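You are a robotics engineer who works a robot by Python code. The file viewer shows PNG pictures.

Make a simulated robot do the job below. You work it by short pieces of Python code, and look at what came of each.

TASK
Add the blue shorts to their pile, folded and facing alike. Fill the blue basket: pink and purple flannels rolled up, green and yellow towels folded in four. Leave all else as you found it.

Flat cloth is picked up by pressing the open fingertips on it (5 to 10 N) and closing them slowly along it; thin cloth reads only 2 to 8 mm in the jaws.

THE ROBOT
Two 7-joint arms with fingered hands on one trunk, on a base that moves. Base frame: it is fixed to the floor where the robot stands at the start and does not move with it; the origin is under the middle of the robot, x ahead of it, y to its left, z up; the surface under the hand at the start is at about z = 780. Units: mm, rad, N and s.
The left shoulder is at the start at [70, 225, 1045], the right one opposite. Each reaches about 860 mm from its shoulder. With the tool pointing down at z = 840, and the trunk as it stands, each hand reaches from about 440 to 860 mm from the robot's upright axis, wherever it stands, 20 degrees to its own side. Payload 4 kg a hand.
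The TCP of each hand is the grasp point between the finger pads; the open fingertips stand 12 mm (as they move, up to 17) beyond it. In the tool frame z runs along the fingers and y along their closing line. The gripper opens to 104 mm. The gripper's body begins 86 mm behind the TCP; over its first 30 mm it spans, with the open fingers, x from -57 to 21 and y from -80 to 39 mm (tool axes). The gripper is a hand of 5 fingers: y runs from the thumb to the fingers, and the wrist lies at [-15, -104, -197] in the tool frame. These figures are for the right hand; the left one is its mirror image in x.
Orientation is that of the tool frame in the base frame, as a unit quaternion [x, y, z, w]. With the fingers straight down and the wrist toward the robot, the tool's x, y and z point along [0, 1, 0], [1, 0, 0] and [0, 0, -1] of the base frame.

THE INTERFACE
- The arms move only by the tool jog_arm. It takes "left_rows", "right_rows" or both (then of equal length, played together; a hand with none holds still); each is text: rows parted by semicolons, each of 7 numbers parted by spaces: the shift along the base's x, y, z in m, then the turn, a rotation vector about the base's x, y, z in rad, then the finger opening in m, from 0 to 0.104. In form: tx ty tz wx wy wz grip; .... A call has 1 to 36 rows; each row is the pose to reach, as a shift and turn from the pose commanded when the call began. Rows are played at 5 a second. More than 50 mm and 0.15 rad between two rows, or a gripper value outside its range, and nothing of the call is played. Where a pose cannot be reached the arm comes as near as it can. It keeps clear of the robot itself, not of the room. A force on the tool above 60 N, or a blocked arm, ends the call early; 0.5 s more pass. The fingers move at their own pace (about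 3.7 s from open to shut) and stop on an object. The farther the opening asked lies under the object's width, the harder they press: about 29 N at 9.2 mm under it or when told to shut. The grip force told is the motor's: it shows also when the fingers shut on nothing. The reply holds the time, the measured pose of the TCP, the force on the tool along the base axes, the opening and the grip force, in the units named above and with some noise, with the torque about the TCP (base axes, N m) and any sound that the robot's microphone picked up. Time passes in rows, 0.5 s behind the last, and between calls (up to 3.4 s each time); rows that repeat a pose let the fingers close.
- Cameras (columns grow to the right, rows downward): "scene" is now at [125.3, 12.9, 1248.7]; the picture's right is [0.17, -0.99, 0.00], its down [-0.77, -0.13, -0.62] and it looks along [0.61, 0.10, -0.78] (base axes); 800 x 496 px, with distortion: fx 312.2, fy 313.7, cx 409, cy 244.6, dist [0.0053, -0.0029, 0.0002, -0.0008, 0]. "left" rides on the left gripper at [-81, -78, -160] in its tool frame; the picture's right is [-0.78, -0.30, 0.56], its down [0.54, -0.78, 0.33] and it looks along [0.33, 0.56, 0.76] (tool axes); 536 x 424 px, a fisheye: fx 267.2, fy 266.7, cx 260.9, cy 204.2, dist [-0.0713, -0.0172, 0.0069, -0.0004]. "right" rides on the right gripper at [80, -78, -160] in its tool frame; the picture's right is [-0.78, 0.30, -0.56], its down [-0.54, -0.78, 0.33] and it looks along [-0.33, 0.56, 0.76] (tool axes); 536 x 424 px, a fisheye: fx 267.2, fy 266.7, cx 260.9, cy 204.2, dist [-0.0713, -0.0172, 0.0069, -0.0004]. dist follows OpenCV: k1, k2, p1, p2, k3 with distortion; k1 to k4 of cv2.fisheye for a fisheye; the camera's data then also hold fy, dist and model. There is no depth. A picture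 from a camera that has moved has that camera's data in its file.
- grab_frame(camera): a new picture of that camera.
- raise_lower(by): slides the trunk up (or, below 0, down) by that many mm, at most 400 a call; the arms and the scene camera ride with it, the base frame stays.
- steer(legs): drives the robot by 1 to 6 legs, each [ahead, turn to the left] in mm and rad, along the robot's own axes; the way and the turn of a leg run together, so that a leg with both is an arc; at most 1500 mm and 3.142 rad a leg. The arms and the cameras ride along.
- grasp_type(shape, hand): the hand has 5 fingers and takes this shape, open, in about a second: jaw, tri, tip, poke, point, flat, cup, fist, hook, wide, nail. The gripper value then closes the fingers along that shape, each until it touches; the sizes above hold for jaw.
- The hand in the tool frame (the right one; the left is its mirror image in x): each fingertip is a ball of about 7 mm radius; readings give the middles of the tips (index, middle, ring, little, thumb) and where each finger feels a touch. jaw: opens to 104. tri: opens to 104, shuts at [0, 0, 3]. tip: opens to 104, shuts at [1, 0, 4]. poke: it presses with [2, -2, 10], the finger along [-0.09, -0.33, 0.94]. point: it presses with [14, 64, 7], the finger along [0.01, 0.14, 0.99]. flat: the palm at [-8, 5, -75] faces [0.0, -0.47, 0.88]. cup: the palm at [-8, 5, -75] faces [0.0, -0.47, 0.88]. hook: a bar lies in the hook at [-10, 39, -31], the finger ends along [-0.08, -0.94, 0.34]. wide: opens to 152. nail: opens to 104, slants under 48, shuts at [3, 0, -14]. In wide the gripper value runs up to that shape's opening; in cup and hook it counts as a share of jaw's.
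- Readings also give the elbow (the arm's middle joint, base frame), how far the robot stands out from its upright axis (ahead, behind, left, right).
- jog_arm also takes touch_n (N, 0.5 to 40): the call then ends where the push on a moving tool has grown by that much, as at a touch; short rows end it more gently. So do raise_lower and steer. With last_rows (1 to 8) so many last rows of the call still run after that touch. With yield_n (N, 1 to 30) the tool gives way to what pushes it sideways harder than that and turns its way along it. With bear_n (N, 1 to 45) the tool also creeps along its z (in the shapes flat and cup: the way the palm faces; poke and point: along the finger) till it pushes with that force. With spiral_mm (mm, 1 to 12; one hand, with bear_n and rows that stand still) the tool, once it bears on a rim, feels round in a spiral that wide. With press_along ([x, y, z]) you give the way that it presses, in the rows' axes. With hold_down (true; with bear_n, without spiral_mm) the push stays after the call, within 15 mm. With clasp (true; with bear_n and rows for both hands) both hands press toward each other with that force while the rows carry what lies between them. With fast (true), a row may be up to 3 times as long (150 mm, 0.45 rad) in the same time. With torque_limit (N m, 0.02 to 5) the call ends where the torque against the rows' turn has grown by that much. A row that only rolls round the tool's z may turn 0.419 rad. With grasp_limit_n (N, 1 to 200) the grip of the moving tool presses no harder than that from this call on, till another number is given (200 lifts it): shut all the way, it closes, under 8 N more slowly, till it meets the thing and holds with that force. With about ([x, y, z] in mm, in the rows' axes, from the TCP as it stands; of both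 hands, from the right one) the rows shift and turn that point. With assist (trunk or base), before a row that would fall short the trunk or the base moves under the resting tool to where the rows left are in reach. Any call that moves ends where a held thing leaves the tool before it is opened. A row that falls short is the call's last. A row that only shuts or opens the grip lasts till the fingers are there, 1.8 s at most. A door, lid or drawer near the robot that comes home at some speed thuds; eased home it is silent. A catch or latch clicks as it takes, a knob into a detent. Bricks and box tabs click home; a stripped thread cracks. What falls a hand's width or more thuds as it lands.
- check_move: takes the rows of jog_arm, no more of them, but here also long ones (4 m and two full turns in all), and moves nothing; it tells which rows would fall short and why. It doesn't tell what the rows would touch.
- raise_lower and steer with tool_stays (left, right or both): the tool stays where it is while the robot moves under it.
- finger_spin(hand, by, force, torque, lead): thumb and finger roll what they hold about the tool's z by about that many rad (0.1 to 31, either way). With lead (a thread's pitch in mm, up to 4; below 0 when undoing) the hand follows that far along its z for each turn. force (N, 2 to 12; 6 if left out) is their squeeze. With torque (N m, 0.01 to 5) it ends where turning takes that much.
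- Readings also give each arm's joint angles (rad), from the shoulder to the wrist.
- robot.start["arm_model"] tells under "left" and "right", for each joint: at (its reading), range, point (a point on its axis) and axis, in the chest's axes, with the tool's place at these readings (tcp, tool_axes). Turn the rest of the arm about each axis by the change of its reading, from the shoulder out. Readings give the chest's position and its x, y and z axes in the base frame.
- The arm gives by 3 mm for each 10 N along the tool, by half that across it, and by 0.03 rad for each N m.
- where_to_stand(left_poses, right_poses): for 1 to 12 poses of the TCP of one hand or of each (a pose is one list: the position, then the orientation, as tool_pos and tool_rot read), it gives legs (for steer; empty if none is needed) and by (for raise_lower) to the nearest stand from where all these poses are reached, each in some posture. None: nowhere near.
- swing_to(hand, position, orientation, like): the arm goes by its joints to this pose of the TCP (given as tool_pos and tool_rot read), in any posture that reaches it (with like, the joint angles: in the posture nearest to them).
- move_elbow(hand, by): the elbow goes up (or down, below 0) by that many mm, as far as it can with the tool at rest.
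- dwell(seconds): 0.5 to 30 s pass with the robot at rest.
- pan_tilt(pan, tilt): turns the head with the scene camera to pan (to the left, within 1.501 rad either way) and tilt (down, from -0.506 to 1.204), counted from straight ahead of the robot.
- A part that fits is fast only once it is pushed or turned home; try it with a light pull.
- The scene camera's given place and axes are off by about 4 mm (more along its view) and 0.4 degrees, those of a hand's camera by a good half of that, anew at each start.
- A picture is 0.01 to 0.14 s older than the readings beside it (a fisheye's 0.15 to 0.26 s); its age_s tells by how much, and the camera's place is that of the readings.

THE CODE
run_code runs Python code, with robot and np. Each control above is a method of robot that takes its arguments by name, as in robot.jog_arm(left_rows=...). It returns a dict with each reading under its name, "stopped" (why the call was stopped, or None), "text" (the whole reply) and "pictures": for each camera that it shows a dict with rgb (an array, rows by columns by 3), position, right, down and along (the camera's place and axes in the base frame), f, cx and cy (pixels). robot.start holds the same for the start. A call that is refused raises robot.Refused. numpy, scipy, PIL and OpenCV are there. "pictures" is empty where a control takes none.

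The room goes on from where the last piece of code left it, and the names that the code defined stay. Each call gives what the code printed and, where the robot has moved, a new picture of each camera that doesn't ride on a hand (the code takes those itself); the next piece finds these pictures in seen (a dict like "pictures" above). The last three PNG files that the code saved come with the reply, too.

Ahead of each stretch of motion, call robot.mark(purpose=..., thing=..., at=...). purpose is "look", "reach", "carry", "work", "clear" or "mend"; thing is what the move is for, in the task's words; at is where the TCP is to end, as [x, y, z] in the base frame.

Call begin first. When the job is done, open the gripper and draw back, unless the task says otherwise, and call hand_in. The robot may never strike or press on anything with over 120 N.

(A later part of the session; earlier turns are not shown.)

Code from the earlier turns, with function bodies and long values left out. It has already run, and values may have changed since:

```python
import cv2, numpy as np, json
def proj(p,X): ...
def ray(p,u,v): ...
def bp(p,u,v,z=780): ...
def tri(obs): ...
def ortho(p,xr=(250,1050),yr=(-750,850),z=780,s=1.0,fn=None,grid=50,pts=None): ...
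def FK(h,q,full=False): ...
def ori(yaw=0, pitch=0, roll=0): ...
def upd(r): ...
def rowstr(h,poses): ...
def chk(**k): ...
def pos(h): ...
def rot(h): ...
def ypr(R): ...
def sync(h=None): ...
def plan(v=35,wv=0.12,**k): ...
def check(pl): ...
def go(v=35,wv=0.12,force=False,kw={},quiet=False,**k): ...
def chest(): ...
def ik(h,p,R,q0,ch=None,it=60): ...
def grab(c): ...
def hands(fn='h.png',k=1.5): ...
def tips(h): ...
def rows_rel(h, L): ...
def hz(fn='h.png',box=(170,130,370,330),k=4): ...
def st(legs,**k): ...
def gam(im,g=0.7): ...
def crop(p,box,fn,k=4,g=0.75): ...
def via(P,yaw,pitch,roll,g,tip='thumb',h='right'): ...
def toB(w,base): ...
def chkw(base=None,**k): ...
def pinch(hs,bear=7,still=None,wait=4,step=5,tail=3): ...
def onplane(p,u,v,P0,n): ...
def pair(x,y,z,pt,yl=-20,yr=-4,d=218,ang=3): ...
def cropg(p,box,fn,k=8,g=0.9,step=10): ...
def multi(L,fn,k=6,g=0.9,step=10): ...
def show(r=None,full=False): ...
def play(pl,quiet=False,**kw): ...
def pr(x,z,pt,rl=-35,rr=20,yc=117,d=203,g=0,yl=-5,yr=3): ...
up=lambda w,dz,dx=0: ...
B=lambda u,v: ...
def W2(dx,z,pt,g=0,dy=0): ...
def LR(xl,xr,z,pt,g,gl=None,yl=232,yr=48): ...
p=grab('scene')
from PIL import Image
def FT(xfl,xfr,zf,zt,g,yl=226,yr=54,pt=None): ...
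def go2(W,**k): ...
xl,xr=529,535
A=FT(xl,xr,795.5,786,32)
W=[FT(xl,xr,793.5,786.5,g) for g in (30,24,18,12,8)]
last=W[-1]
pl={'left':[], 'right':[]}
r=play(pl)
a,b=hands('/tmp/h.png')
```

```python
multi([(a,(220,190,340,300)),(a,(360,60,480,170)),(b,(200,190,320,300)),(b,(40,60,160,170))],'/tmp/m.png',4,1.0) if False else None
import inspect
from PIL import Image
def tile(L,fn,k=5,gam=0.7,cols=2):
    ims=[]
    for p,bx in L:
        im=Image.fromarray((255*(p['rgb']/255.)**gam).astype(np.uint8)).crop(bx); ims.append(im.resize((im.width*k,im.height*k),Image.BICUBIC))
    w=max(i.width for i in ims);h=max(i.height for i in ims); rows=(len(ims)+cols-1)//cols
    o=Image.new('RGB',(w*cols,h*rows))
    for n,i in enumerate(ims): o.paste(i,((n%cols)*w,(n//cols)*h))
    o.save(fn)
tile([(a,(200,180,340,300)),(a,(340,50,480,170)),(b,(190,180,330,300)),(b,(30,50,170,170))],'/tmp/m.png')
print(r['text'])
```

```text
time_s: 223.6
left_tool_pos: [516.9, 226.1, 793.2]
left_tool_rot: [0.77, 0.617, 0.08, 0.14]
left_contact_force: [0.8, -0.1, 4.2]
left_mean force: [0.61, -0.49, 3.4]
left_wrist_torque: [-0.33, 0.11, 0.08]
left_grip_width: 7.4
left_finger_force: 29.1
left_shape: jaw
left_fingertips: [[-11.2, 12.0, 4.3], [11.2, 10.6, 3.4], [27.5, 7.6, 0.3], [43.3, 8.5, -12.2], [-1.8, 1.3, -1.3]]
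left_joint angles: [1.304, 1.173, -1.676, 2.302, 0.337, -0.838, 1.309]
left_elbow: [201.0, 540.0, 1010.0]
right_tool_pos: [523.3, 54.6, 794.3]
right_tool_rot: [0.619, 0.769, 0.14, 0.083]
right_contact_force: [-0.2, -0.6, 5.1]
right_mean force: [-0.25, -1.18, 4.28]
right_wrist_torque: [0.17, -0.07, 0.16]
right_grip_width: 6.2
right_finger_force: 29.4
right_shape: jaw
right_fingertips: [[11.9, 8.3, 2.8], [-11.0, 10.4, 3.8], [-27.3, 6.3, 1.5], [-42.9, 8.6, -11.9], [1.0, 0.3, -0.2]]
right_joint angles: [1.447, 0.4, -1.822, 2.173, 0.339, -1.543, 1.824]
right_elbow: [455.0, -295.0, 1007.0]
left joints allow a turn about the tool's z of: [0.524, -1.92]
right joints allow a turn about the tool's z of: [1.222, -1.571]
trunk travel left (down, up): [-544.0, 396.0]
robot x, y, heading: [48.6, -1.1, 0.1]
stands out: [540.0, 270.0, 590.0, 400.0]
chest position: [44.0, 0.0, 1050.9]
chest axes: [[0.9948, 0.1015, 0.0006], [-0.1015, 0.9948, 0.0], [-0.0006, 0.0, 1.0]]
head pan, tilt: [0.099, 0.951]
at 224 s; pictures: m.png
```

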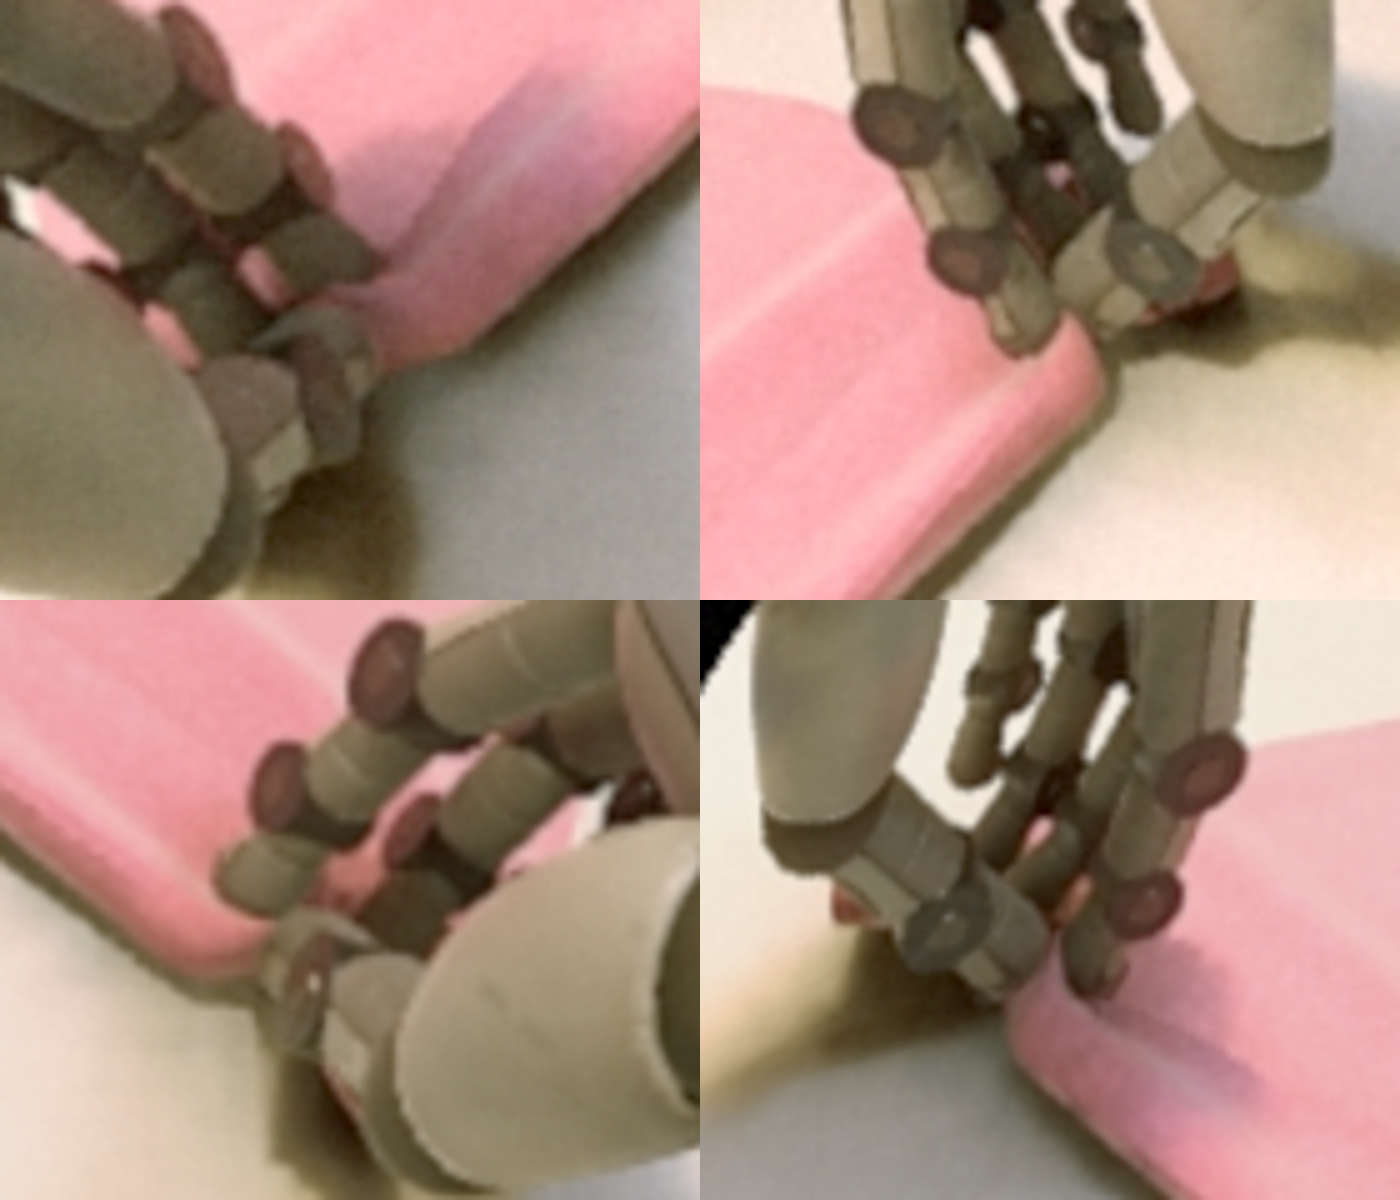

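```python
def TP(xl,xr,z,pt,g,yl=226,yr=54): return (xl,yl,z,-12,pt,-3,g),(xr,yr,z,12,pt,3,g)
robot.mark(purpose='work',thing='pink flannel',at=[565,54,828])
r=go2([TP(519,525,812,14,0),TP(536,541,828,3,0),TP(562,565,829,-10,0)],v=12)
a,b=hands('/tmp/h.png');
tile([(a,(200,150,380,300)),(a,(320,30,500,180)),(b,(150,150,330,300)),(b,(10,30,190,180))],'/tmp/m.png',k=4)
```

```text
left [562.5, 225.9, 828.3] ypr [-12.0, -10.0, -3.0] w 5.6 gf 29.1 F [-0.3, -0.8, -0.6] elb [290.0, 495.0, 1060.0] q [1.63, 0.88, -1.68, 1.88, 1.3, -1.11, 0.78]
right [565.0, 53.7, 828.0] ypr [12.0, -10.0, 3.0] w 1.2 gf 28.6 F [-0.6, 3.3, 0.8] elb [459.0, -292.9, 1048.0] q [1.57, 0.39, -1.6, 1.78, 1.12, -1.38, 1.36]
t 225.4 base [48.6, -1.1, 0.1] chest z 1049.2
at 225 s; pictures: scene, h.png, m.png
```

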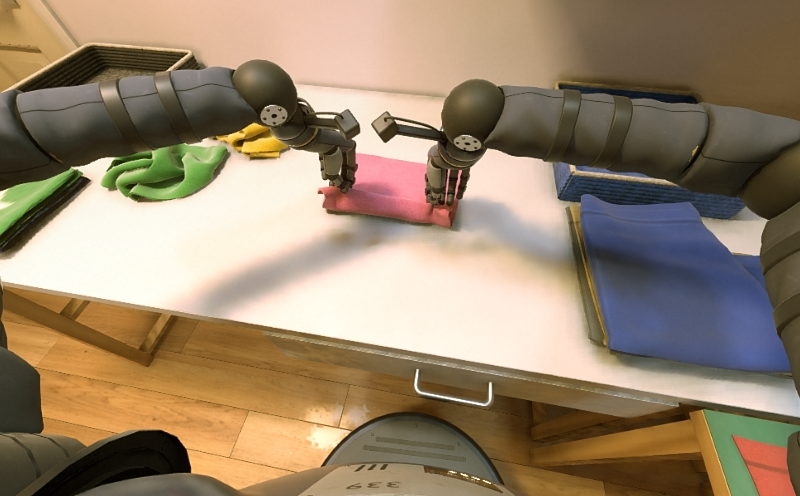

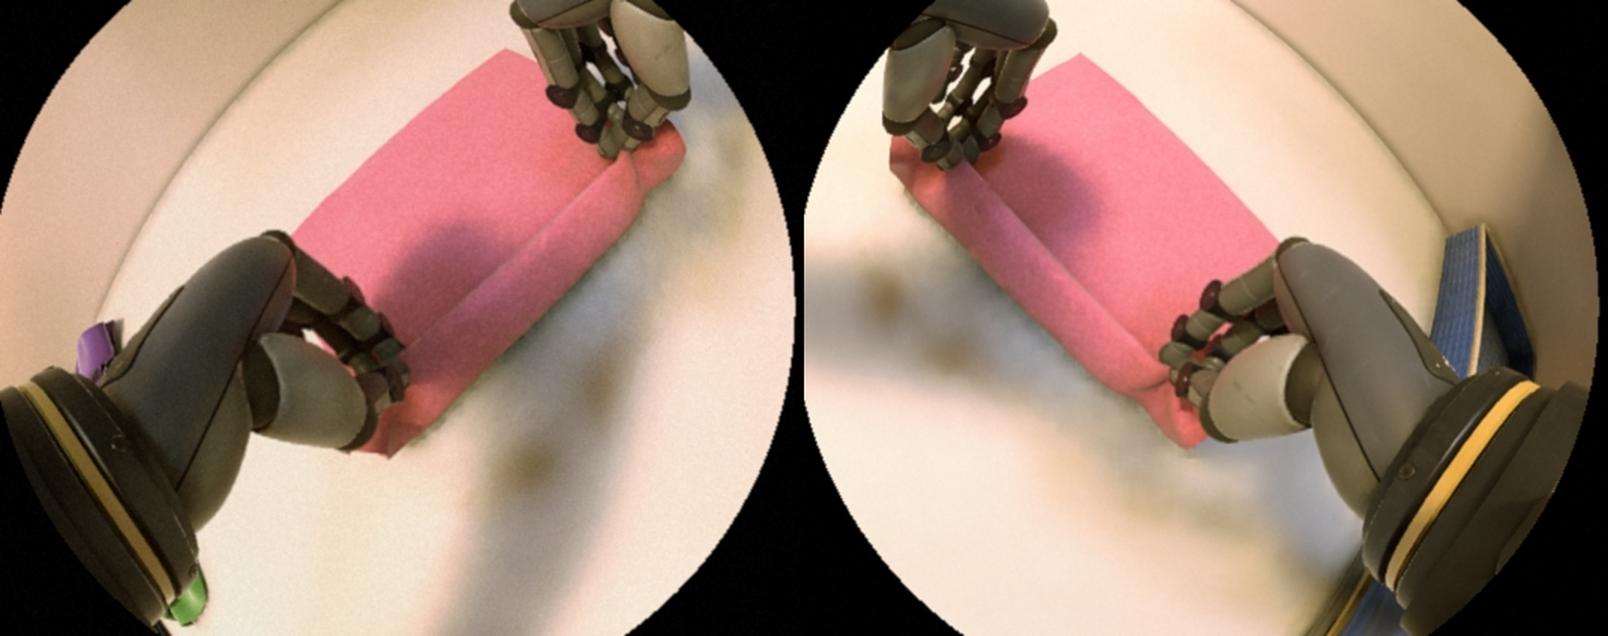

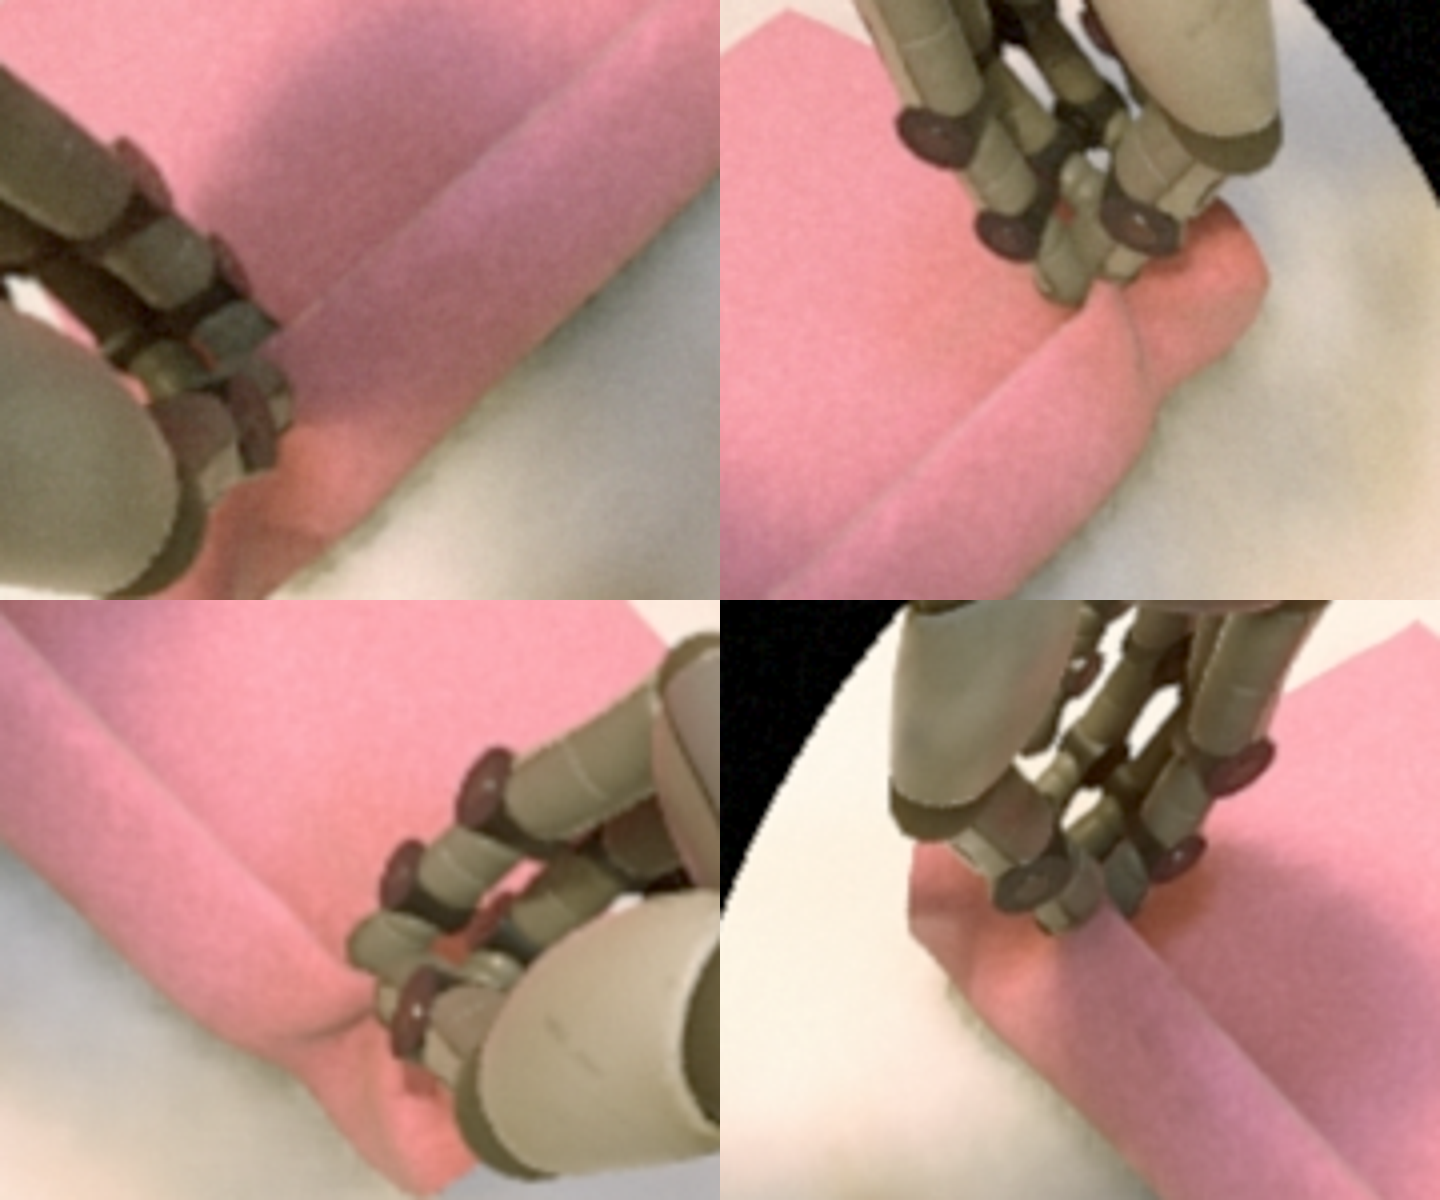

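```python
robot.mark(purpose='work',thing='pink flannel',at=[594,54,804])
r=go2([TP(580,582,821,-15,0),TP(594,594,804,-18,0)],v=10)
a,b=hands('/tmp/h.png');
tile([(a,(200,150,380,300)),(a,(320,30,500,180)),(b,(150,150,330,300)),(b,(10,30,190,180))],'/tmp/m.png',k=4)
p=grab('scene'); ortho(p,(430,800),(-60,340),790,2.5,'/tmp/o.png');
```

```text
left [593.8, 226.3, 804.5] ypr [-12.0, -18.0, -3.0] w 5.6 gf 28.6 F [-0.2, -0.8, 0.7] elb [328.0, 461.0, 1058.0] q [1.61, 0.73, -1.71, 1.62, 1.44, -1.16, 0.64]
right [594.2, 54.5, 804.9] ypr [12.0, -18.0, 3.0] w 1.2 gf 29.0 F [0.1, 1.5, 0.0] elb [463.0, -272.1, 1037.0] q [1.54, 0.33, -1.6, 1.54, 1.26, -1.35, 1.16]
t 226.9 base [48.6, -1.1, 0.1] chest z 1049.1
at 227 s; pictures: scene, h.png, m.png, o.png
```

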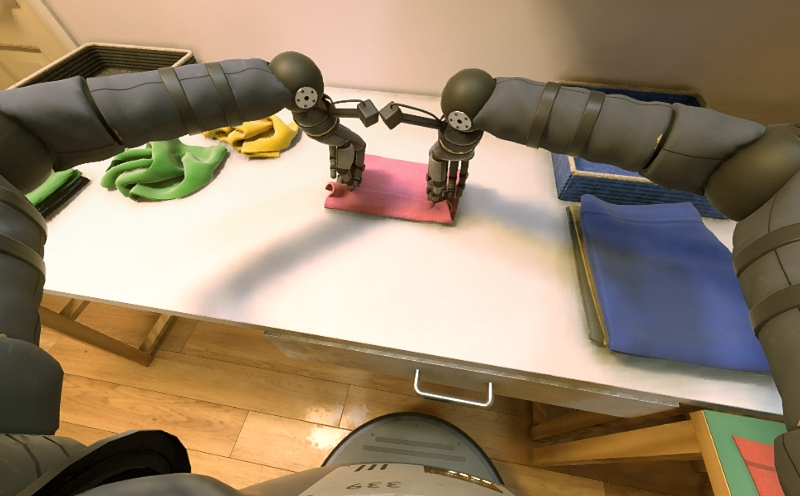

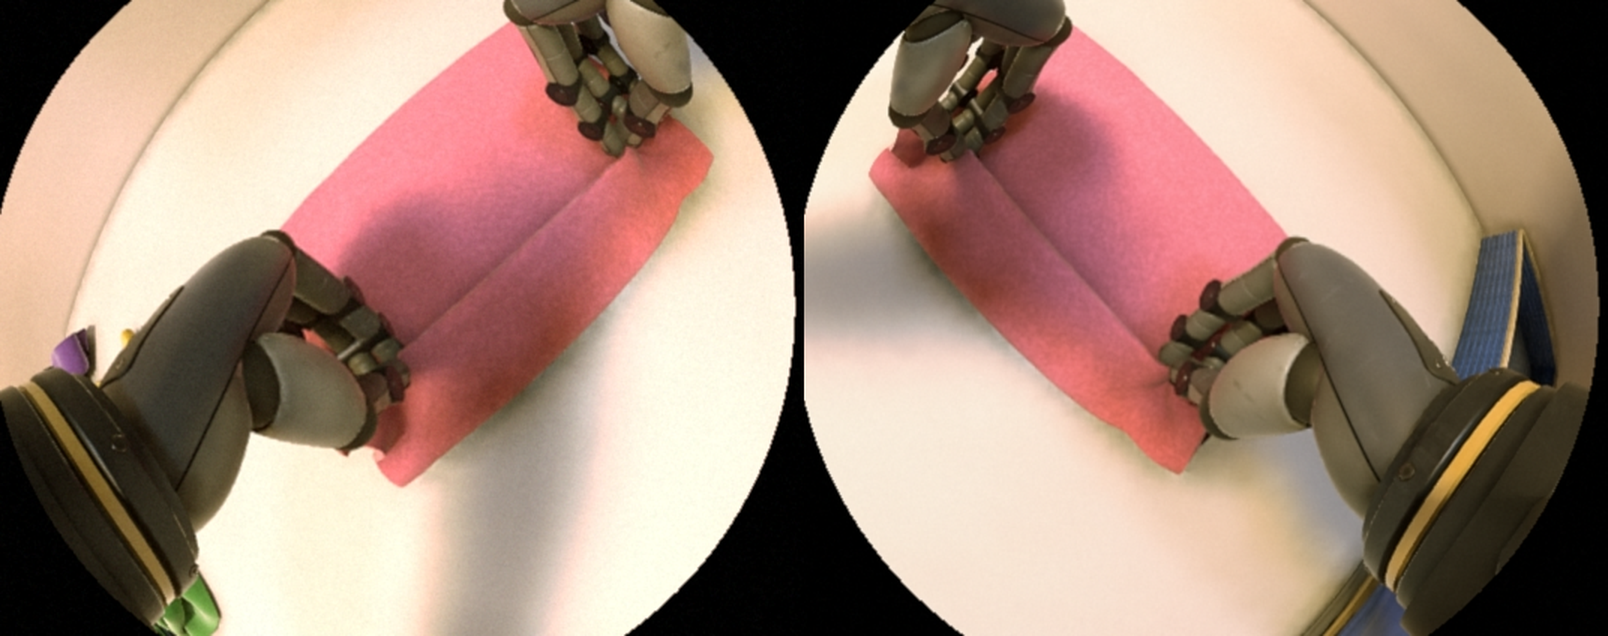

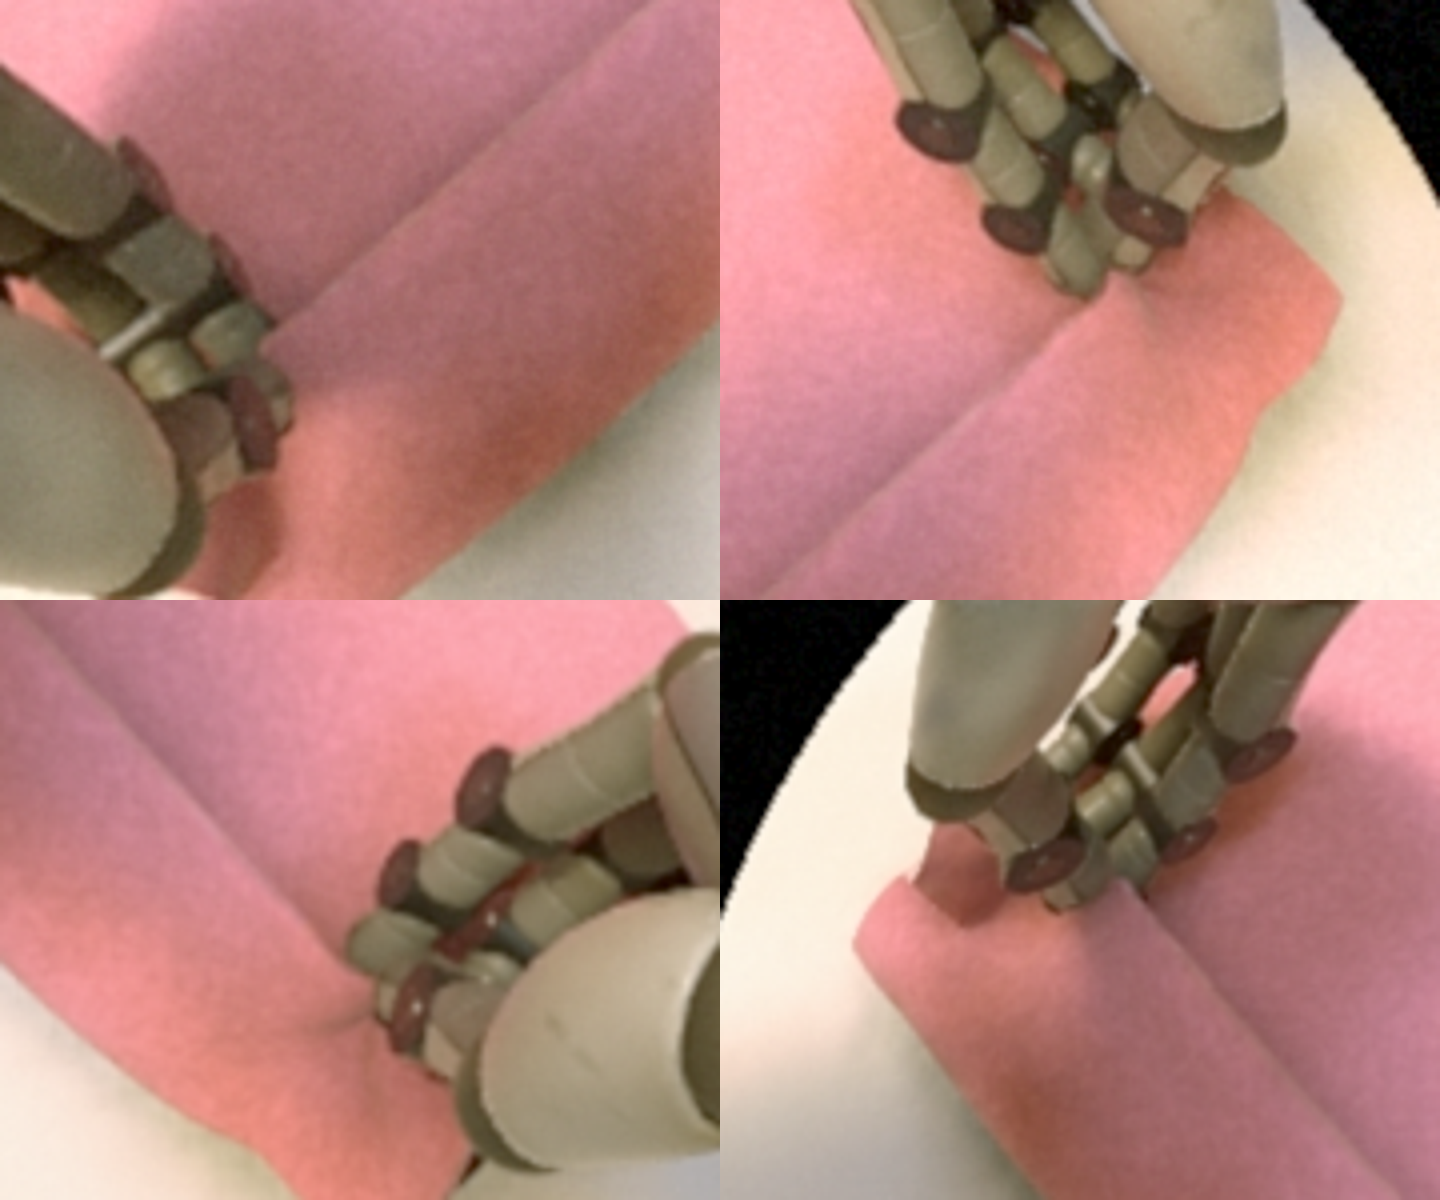

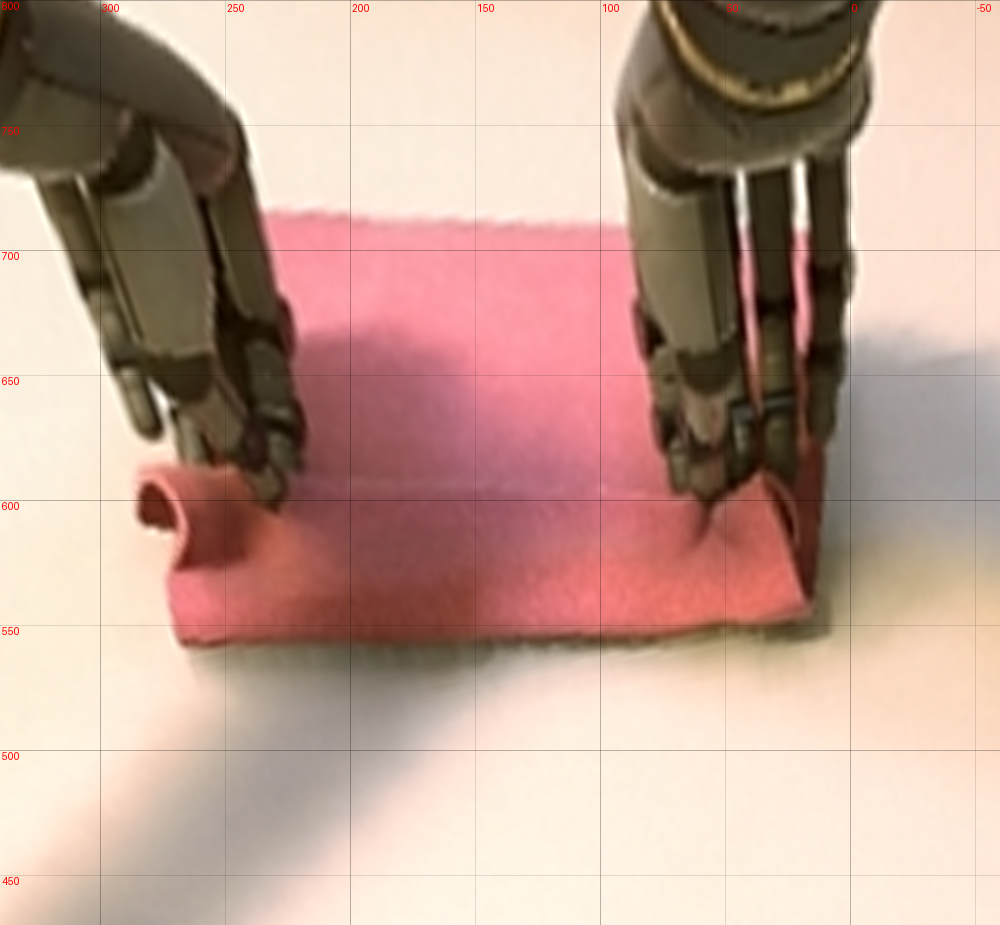

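```python
robot.mark(purpose='clear',thing='pink flannel',at=[575,54,835])
W=[LR(587,587,804,-12,12,yl=228,yr=52),LR(592,590,803,-4,28,yl=228,yr=52),LR(598,594,803,0,36,yl=228,yr=52),LR(594,590,822,3,38,yl=229,yr=51),LR(555,555,836,8,40,yl=232,yr=48)]
r=go2(W,v=[3,4,5,12,25],wv=0.07)
a,b=hands('/tmp/h.png');
p=grab('scene'); ortho(p,(430,800),(-60,340),790,2.5,'/tmp/o.png');
```

```text
left [581.5, 226.4, 843.0] ypr [-12.0, 8.0, -3.0] w 40.3 gf 0.1 F [-0.9, -0.1, -2.0] elb [259.0, 516.0, 1048.0] q [1.57, 1.0, -1.66, 2.04, 0.94, -0.92, 0.97]
right [581.6, 52.2, 842.5] ypr [12.0, 8.0, 3.0] w 40.3 gf 0.0 F [0.2, -0.7, -0.6] elb [455.0, -309.0, 1050.0] q [1.58, 0.44, -1.66, 1.97, 0.75, -1.36, 1.56]
t 229.7 base [48.7, -1.1, 0.1] chest z 1049.7
at 230 s; pictures: scene, h.png, o.png
```

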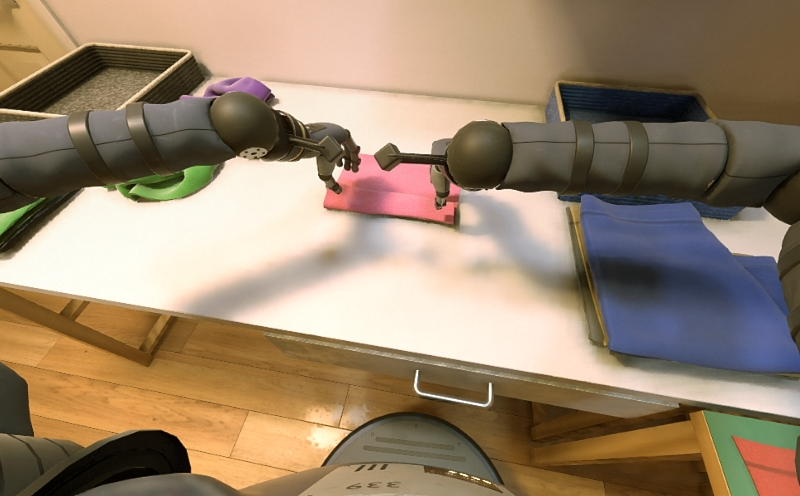

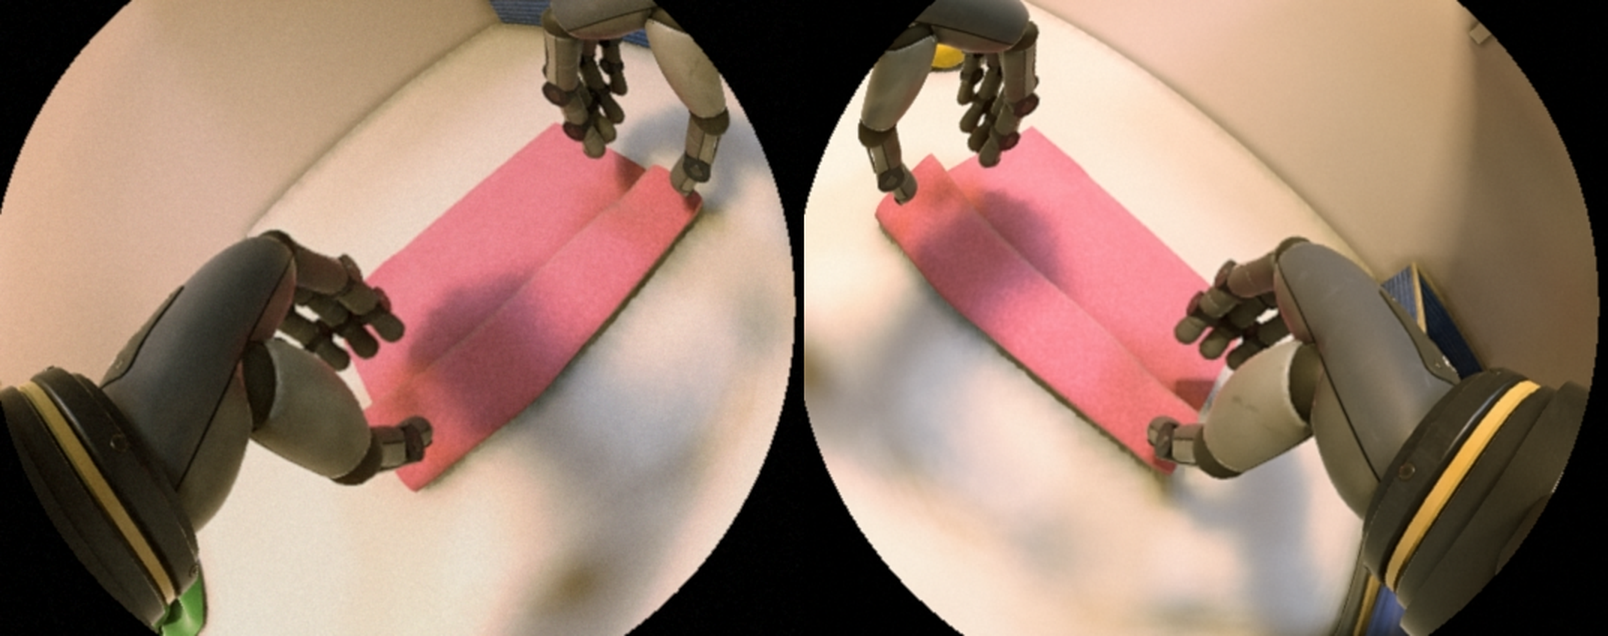

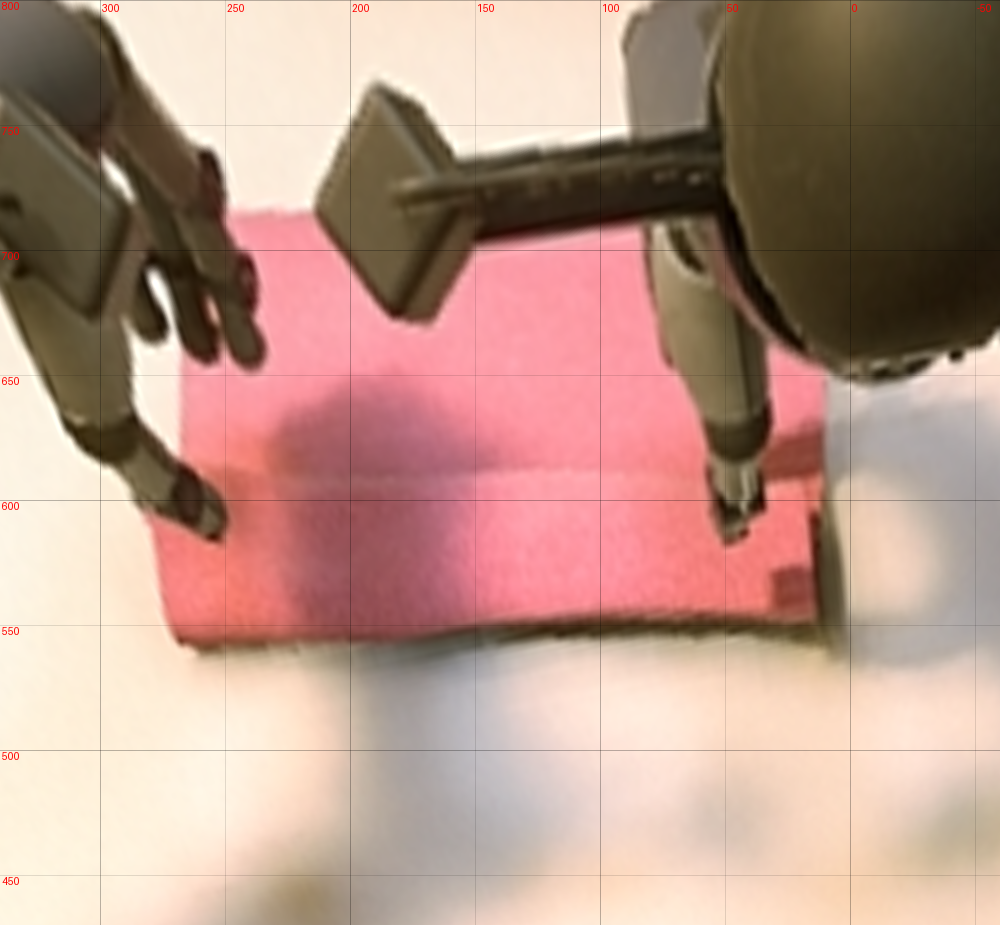

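```python
xl,xr=581,585
A=FT(xl,xr,794,787.5,38)
robot.mark(purpose='reach',thing='pink flannel',at=[float(v) for v in A[1][:3]])
r=go2([(up(A[0],26,0),up(A[1],26,0)),(up(A[0],9),up(A[1],9)),A],v=[22,12,5])
print(tips('left'),tips('right'))
hands('/tmp/h.png');
```

```text
left [553.7, 229.7, 796.0] ypr [-12.0, 7.0, -3.0] w 39.7 gf 0.1 F [0.8, 1.2, 2.6] elb [246.0, 522.0, 1031.0] q [1.49, 1.04, -1.72, 2.1, 0.79, -0.88, 1.06]
right [558.0, 51.7, 797.1] ypr [12.0, 7.0, 3.0] w 39.7 gf 0.1 F [-0.7, -1.4, 6.2] elb [454.0, -306.0, 1025.0] q [1.5, 0.44, -1.73, 2.01, 0.64, -1.37, 1.64]
t 231.2 base [48.6, -1.1, 0.1] chest z 1049.6
[[578. 218. 796.]
 [582. 235. 795.]
 [586. 250. 798.]
 [588. 266. 809.]
 [528. 235. 790.]] [[582.  63. 796.]
 [586.  47. 797.]
 [590.  31. 800.]
 [594.  14. 810.]
 [532.  46. 791.]]
at 231 s; pictures: scene, h.png
```

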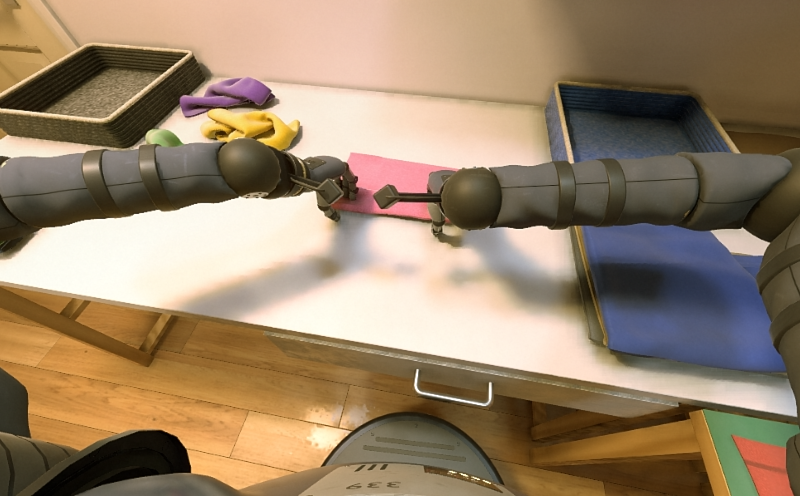

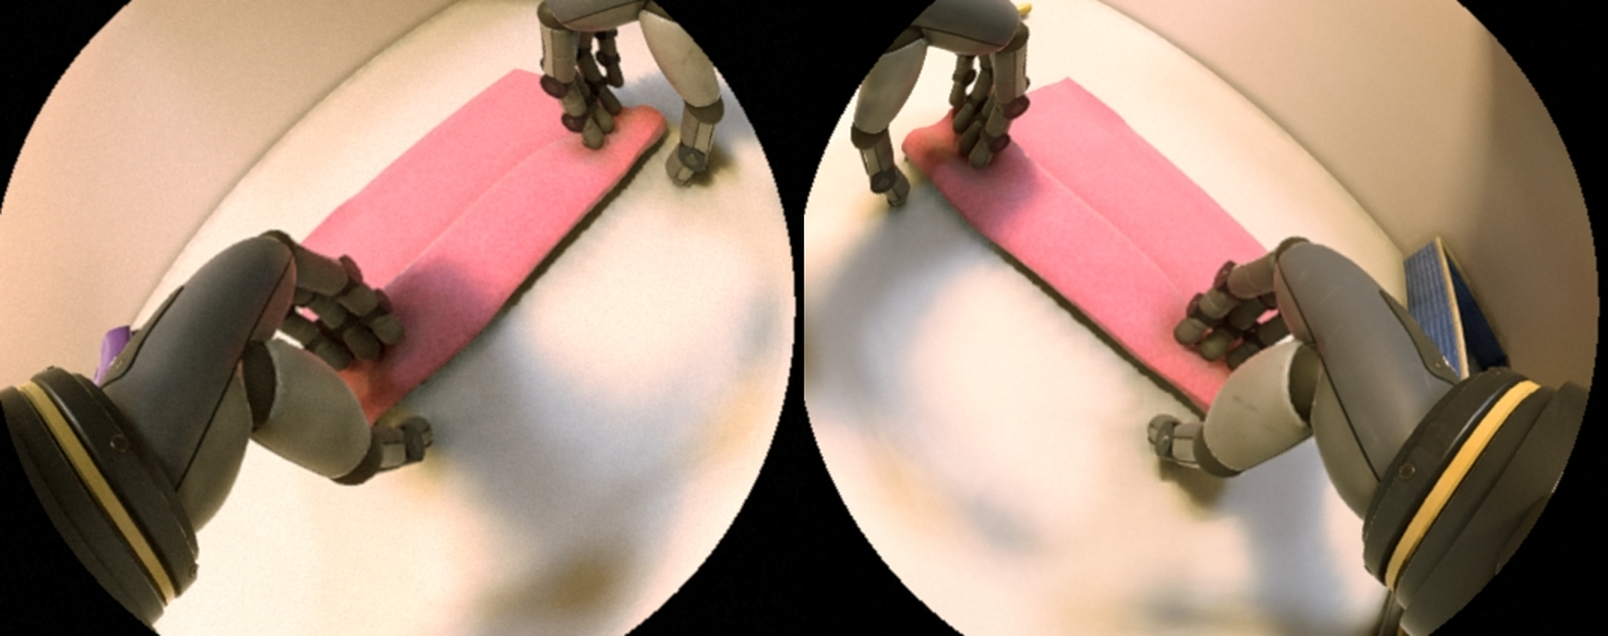

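```python
def close2(xl,xr,zf,zt,g0,step=6,yl=226,yr=54,**k):
    W=[FT(xl,xr,zf,zt,g,yl=yl,yr=yr) for g in np.linspace(g0,8,int(np.ceil((g0-8)/step))+1)[1:]]
    W.append(tuple((*w[:6],0) for w in W[-1]))
    pl={'left':[], 'right':[]}
    for w in W+[W[-1]]:
        for h,q in zip(('left','right'),w): pl[h].append((np.array(q[:3]),ori(*q[3:6]),q[6]/1000))
    return play(pl,**k)
robot.mark(purpose='work',thing='pink flannel',at=[574,54,793])
r=close2(xl,xr,792.5,786.3,38,5)
print(tips('left'),tips('right'))
a,b=hands('/tmp/h.png');
tile([(a,(200,150,380,300)),(a,(320,30,500,180)),(b,(150,150,330,300)),(b,(10,30,190,180))],'/tmp/m.png',k=4)
```

```text
left [569.6, 225.7, 795.4] ypr [-12.0, 16.0, -3.0] w 3.7 gf 28.8 F [1.1, 1.1, 4.8] elb [237.0, 525.0, 1013.0] q [1.38, 1.06, -1.67, 2.11, 0.52, -0.78, 1.2]
right [572.3, 54.3, 796.6] ypr [13.0, 16.0, 3.0] w 7.1 gf 29.0 F [0.2, 0.5, 5.8] elb [453.0, -308.0, 1013.0] q [1.46, 0.44, -1.77, 2.03, 0.42, -1.37, 1.7]
t 233.7 base [48.6, -1.1, 0.1] chest z 1049.5
[[575. 208. 794.]
 [579. 233. 794.]
 [582. 252. 795.]
 [582. 268. 807.]
 [567. 221. 797.]] [[584.  59. 796.]
 [585.  45. 797.]
 [585.  29. 796.]
 [585.  13. 808.]
 [568.  53. 796.]]
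at 234 s; pictures: scene, h.png, m.png
```

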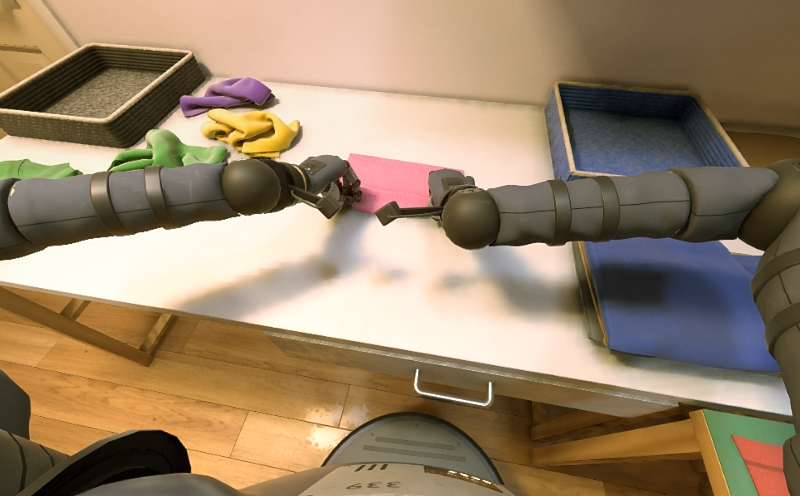

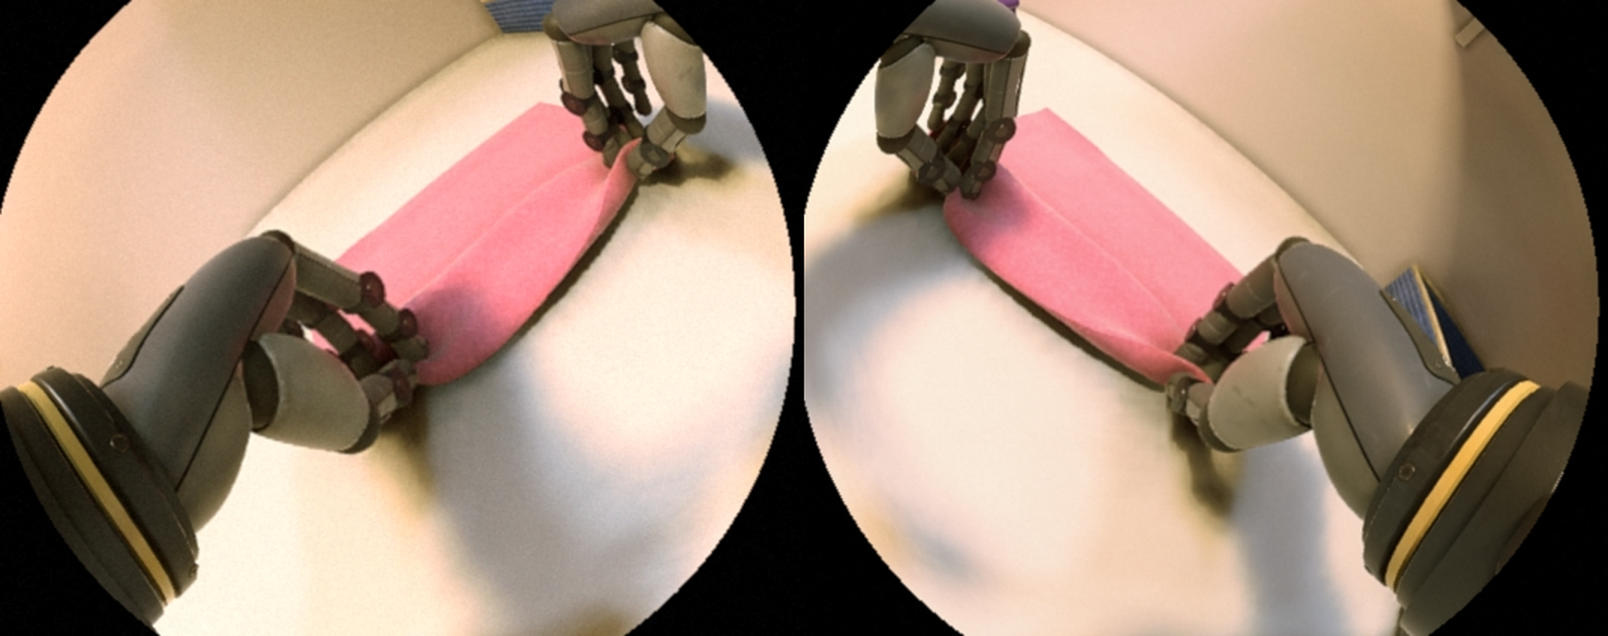

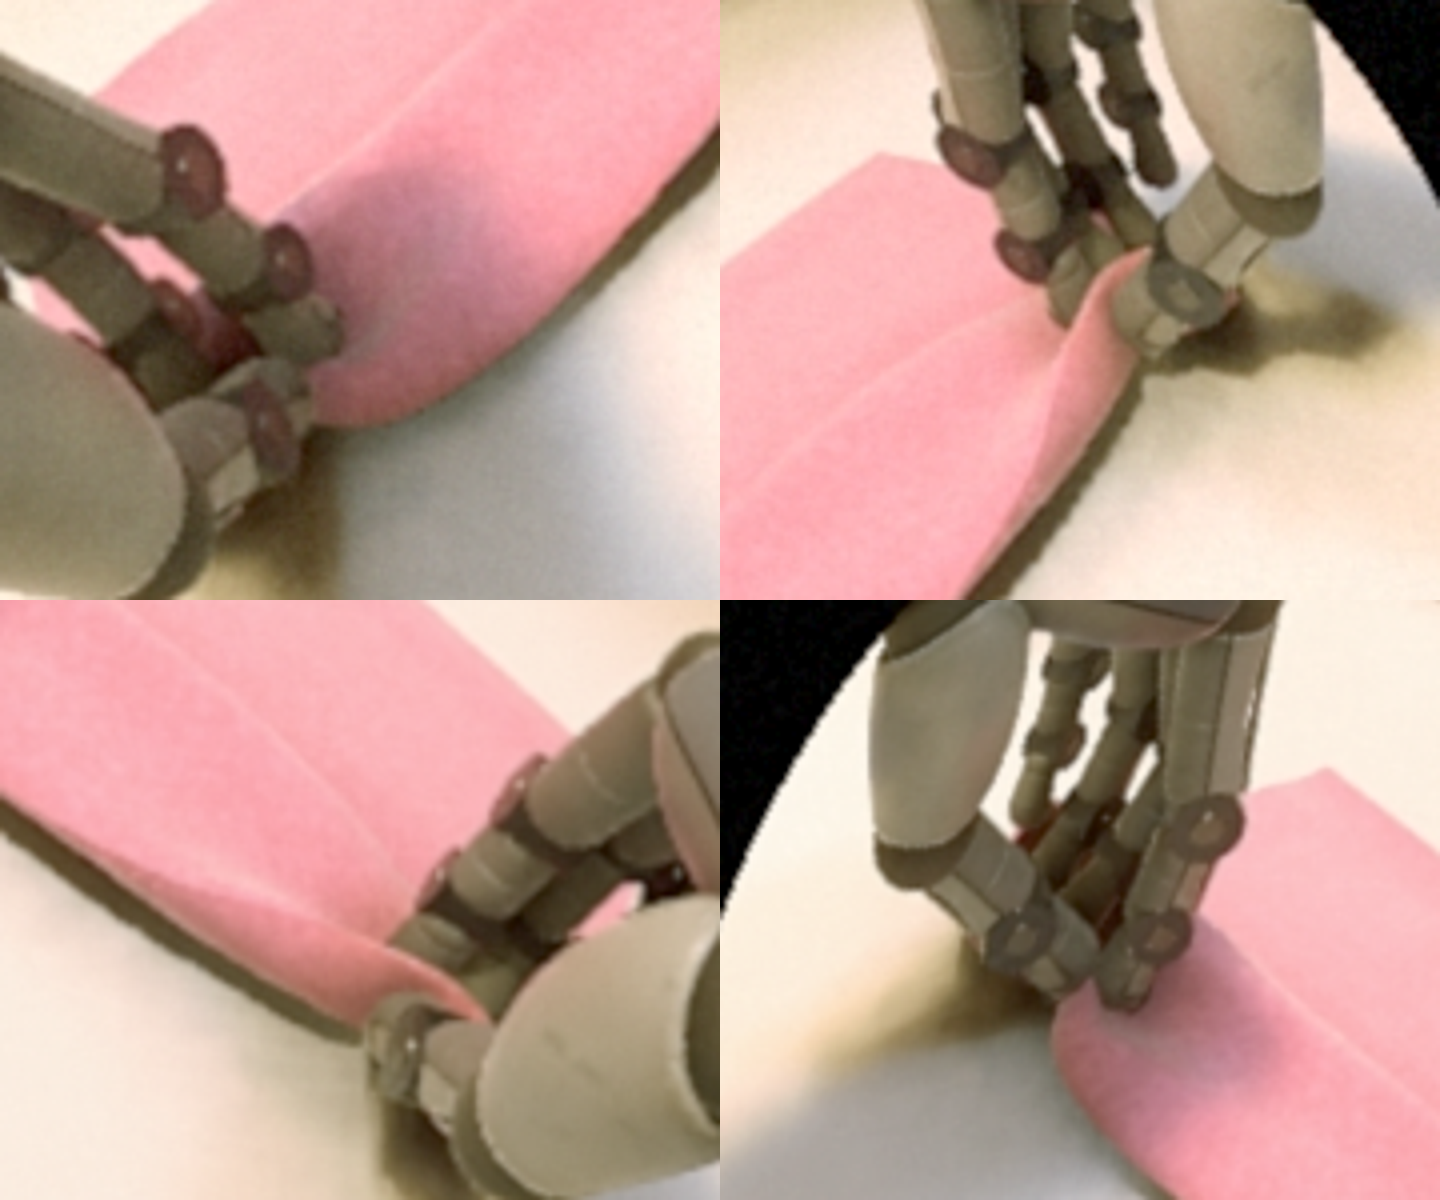

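```python
robot.mark(purpose='work',thing='pink flannel',at=[590,54,826])
r=go2([TP(573,576,812,12,0),TP(587,590,827,4,0)],v=10)
a,b=hands('/tmp/h.png');
tile([(a,(200,150,380,300)),(a,(320,30,500,180)),(b,(150,150,330,300)),(b,(10,30,190,180))],'/tmp/m.png',k=4)
```

```text
left [586.6, 226.6, 825.3] ypr [-12.0, 4.0, -3.0] w 0.0 gf 29.1 F [0.1, 0.9, 0.6] elb [273.0, 507.0, 1051.0] q [1.6, 0.95, -1.71, 1.96, 1.02, -0.92, 0.93]
right [591.0, 52.0, 823.6] ypr [12.0, 4.0, 3.0] w 1.2 gf 29.2 F [-1.4, -0.5, 0.4] elb [456.0, -304.0, 1044.0] q [1.56, 0.43, -1.67, 1.88, 0.83, -1.31, 1.49]
t 235.7 base [48.6, -1.1, 0.1] chest z 1047.9
at 236 s; pictures: scene, h.png, m.png
```

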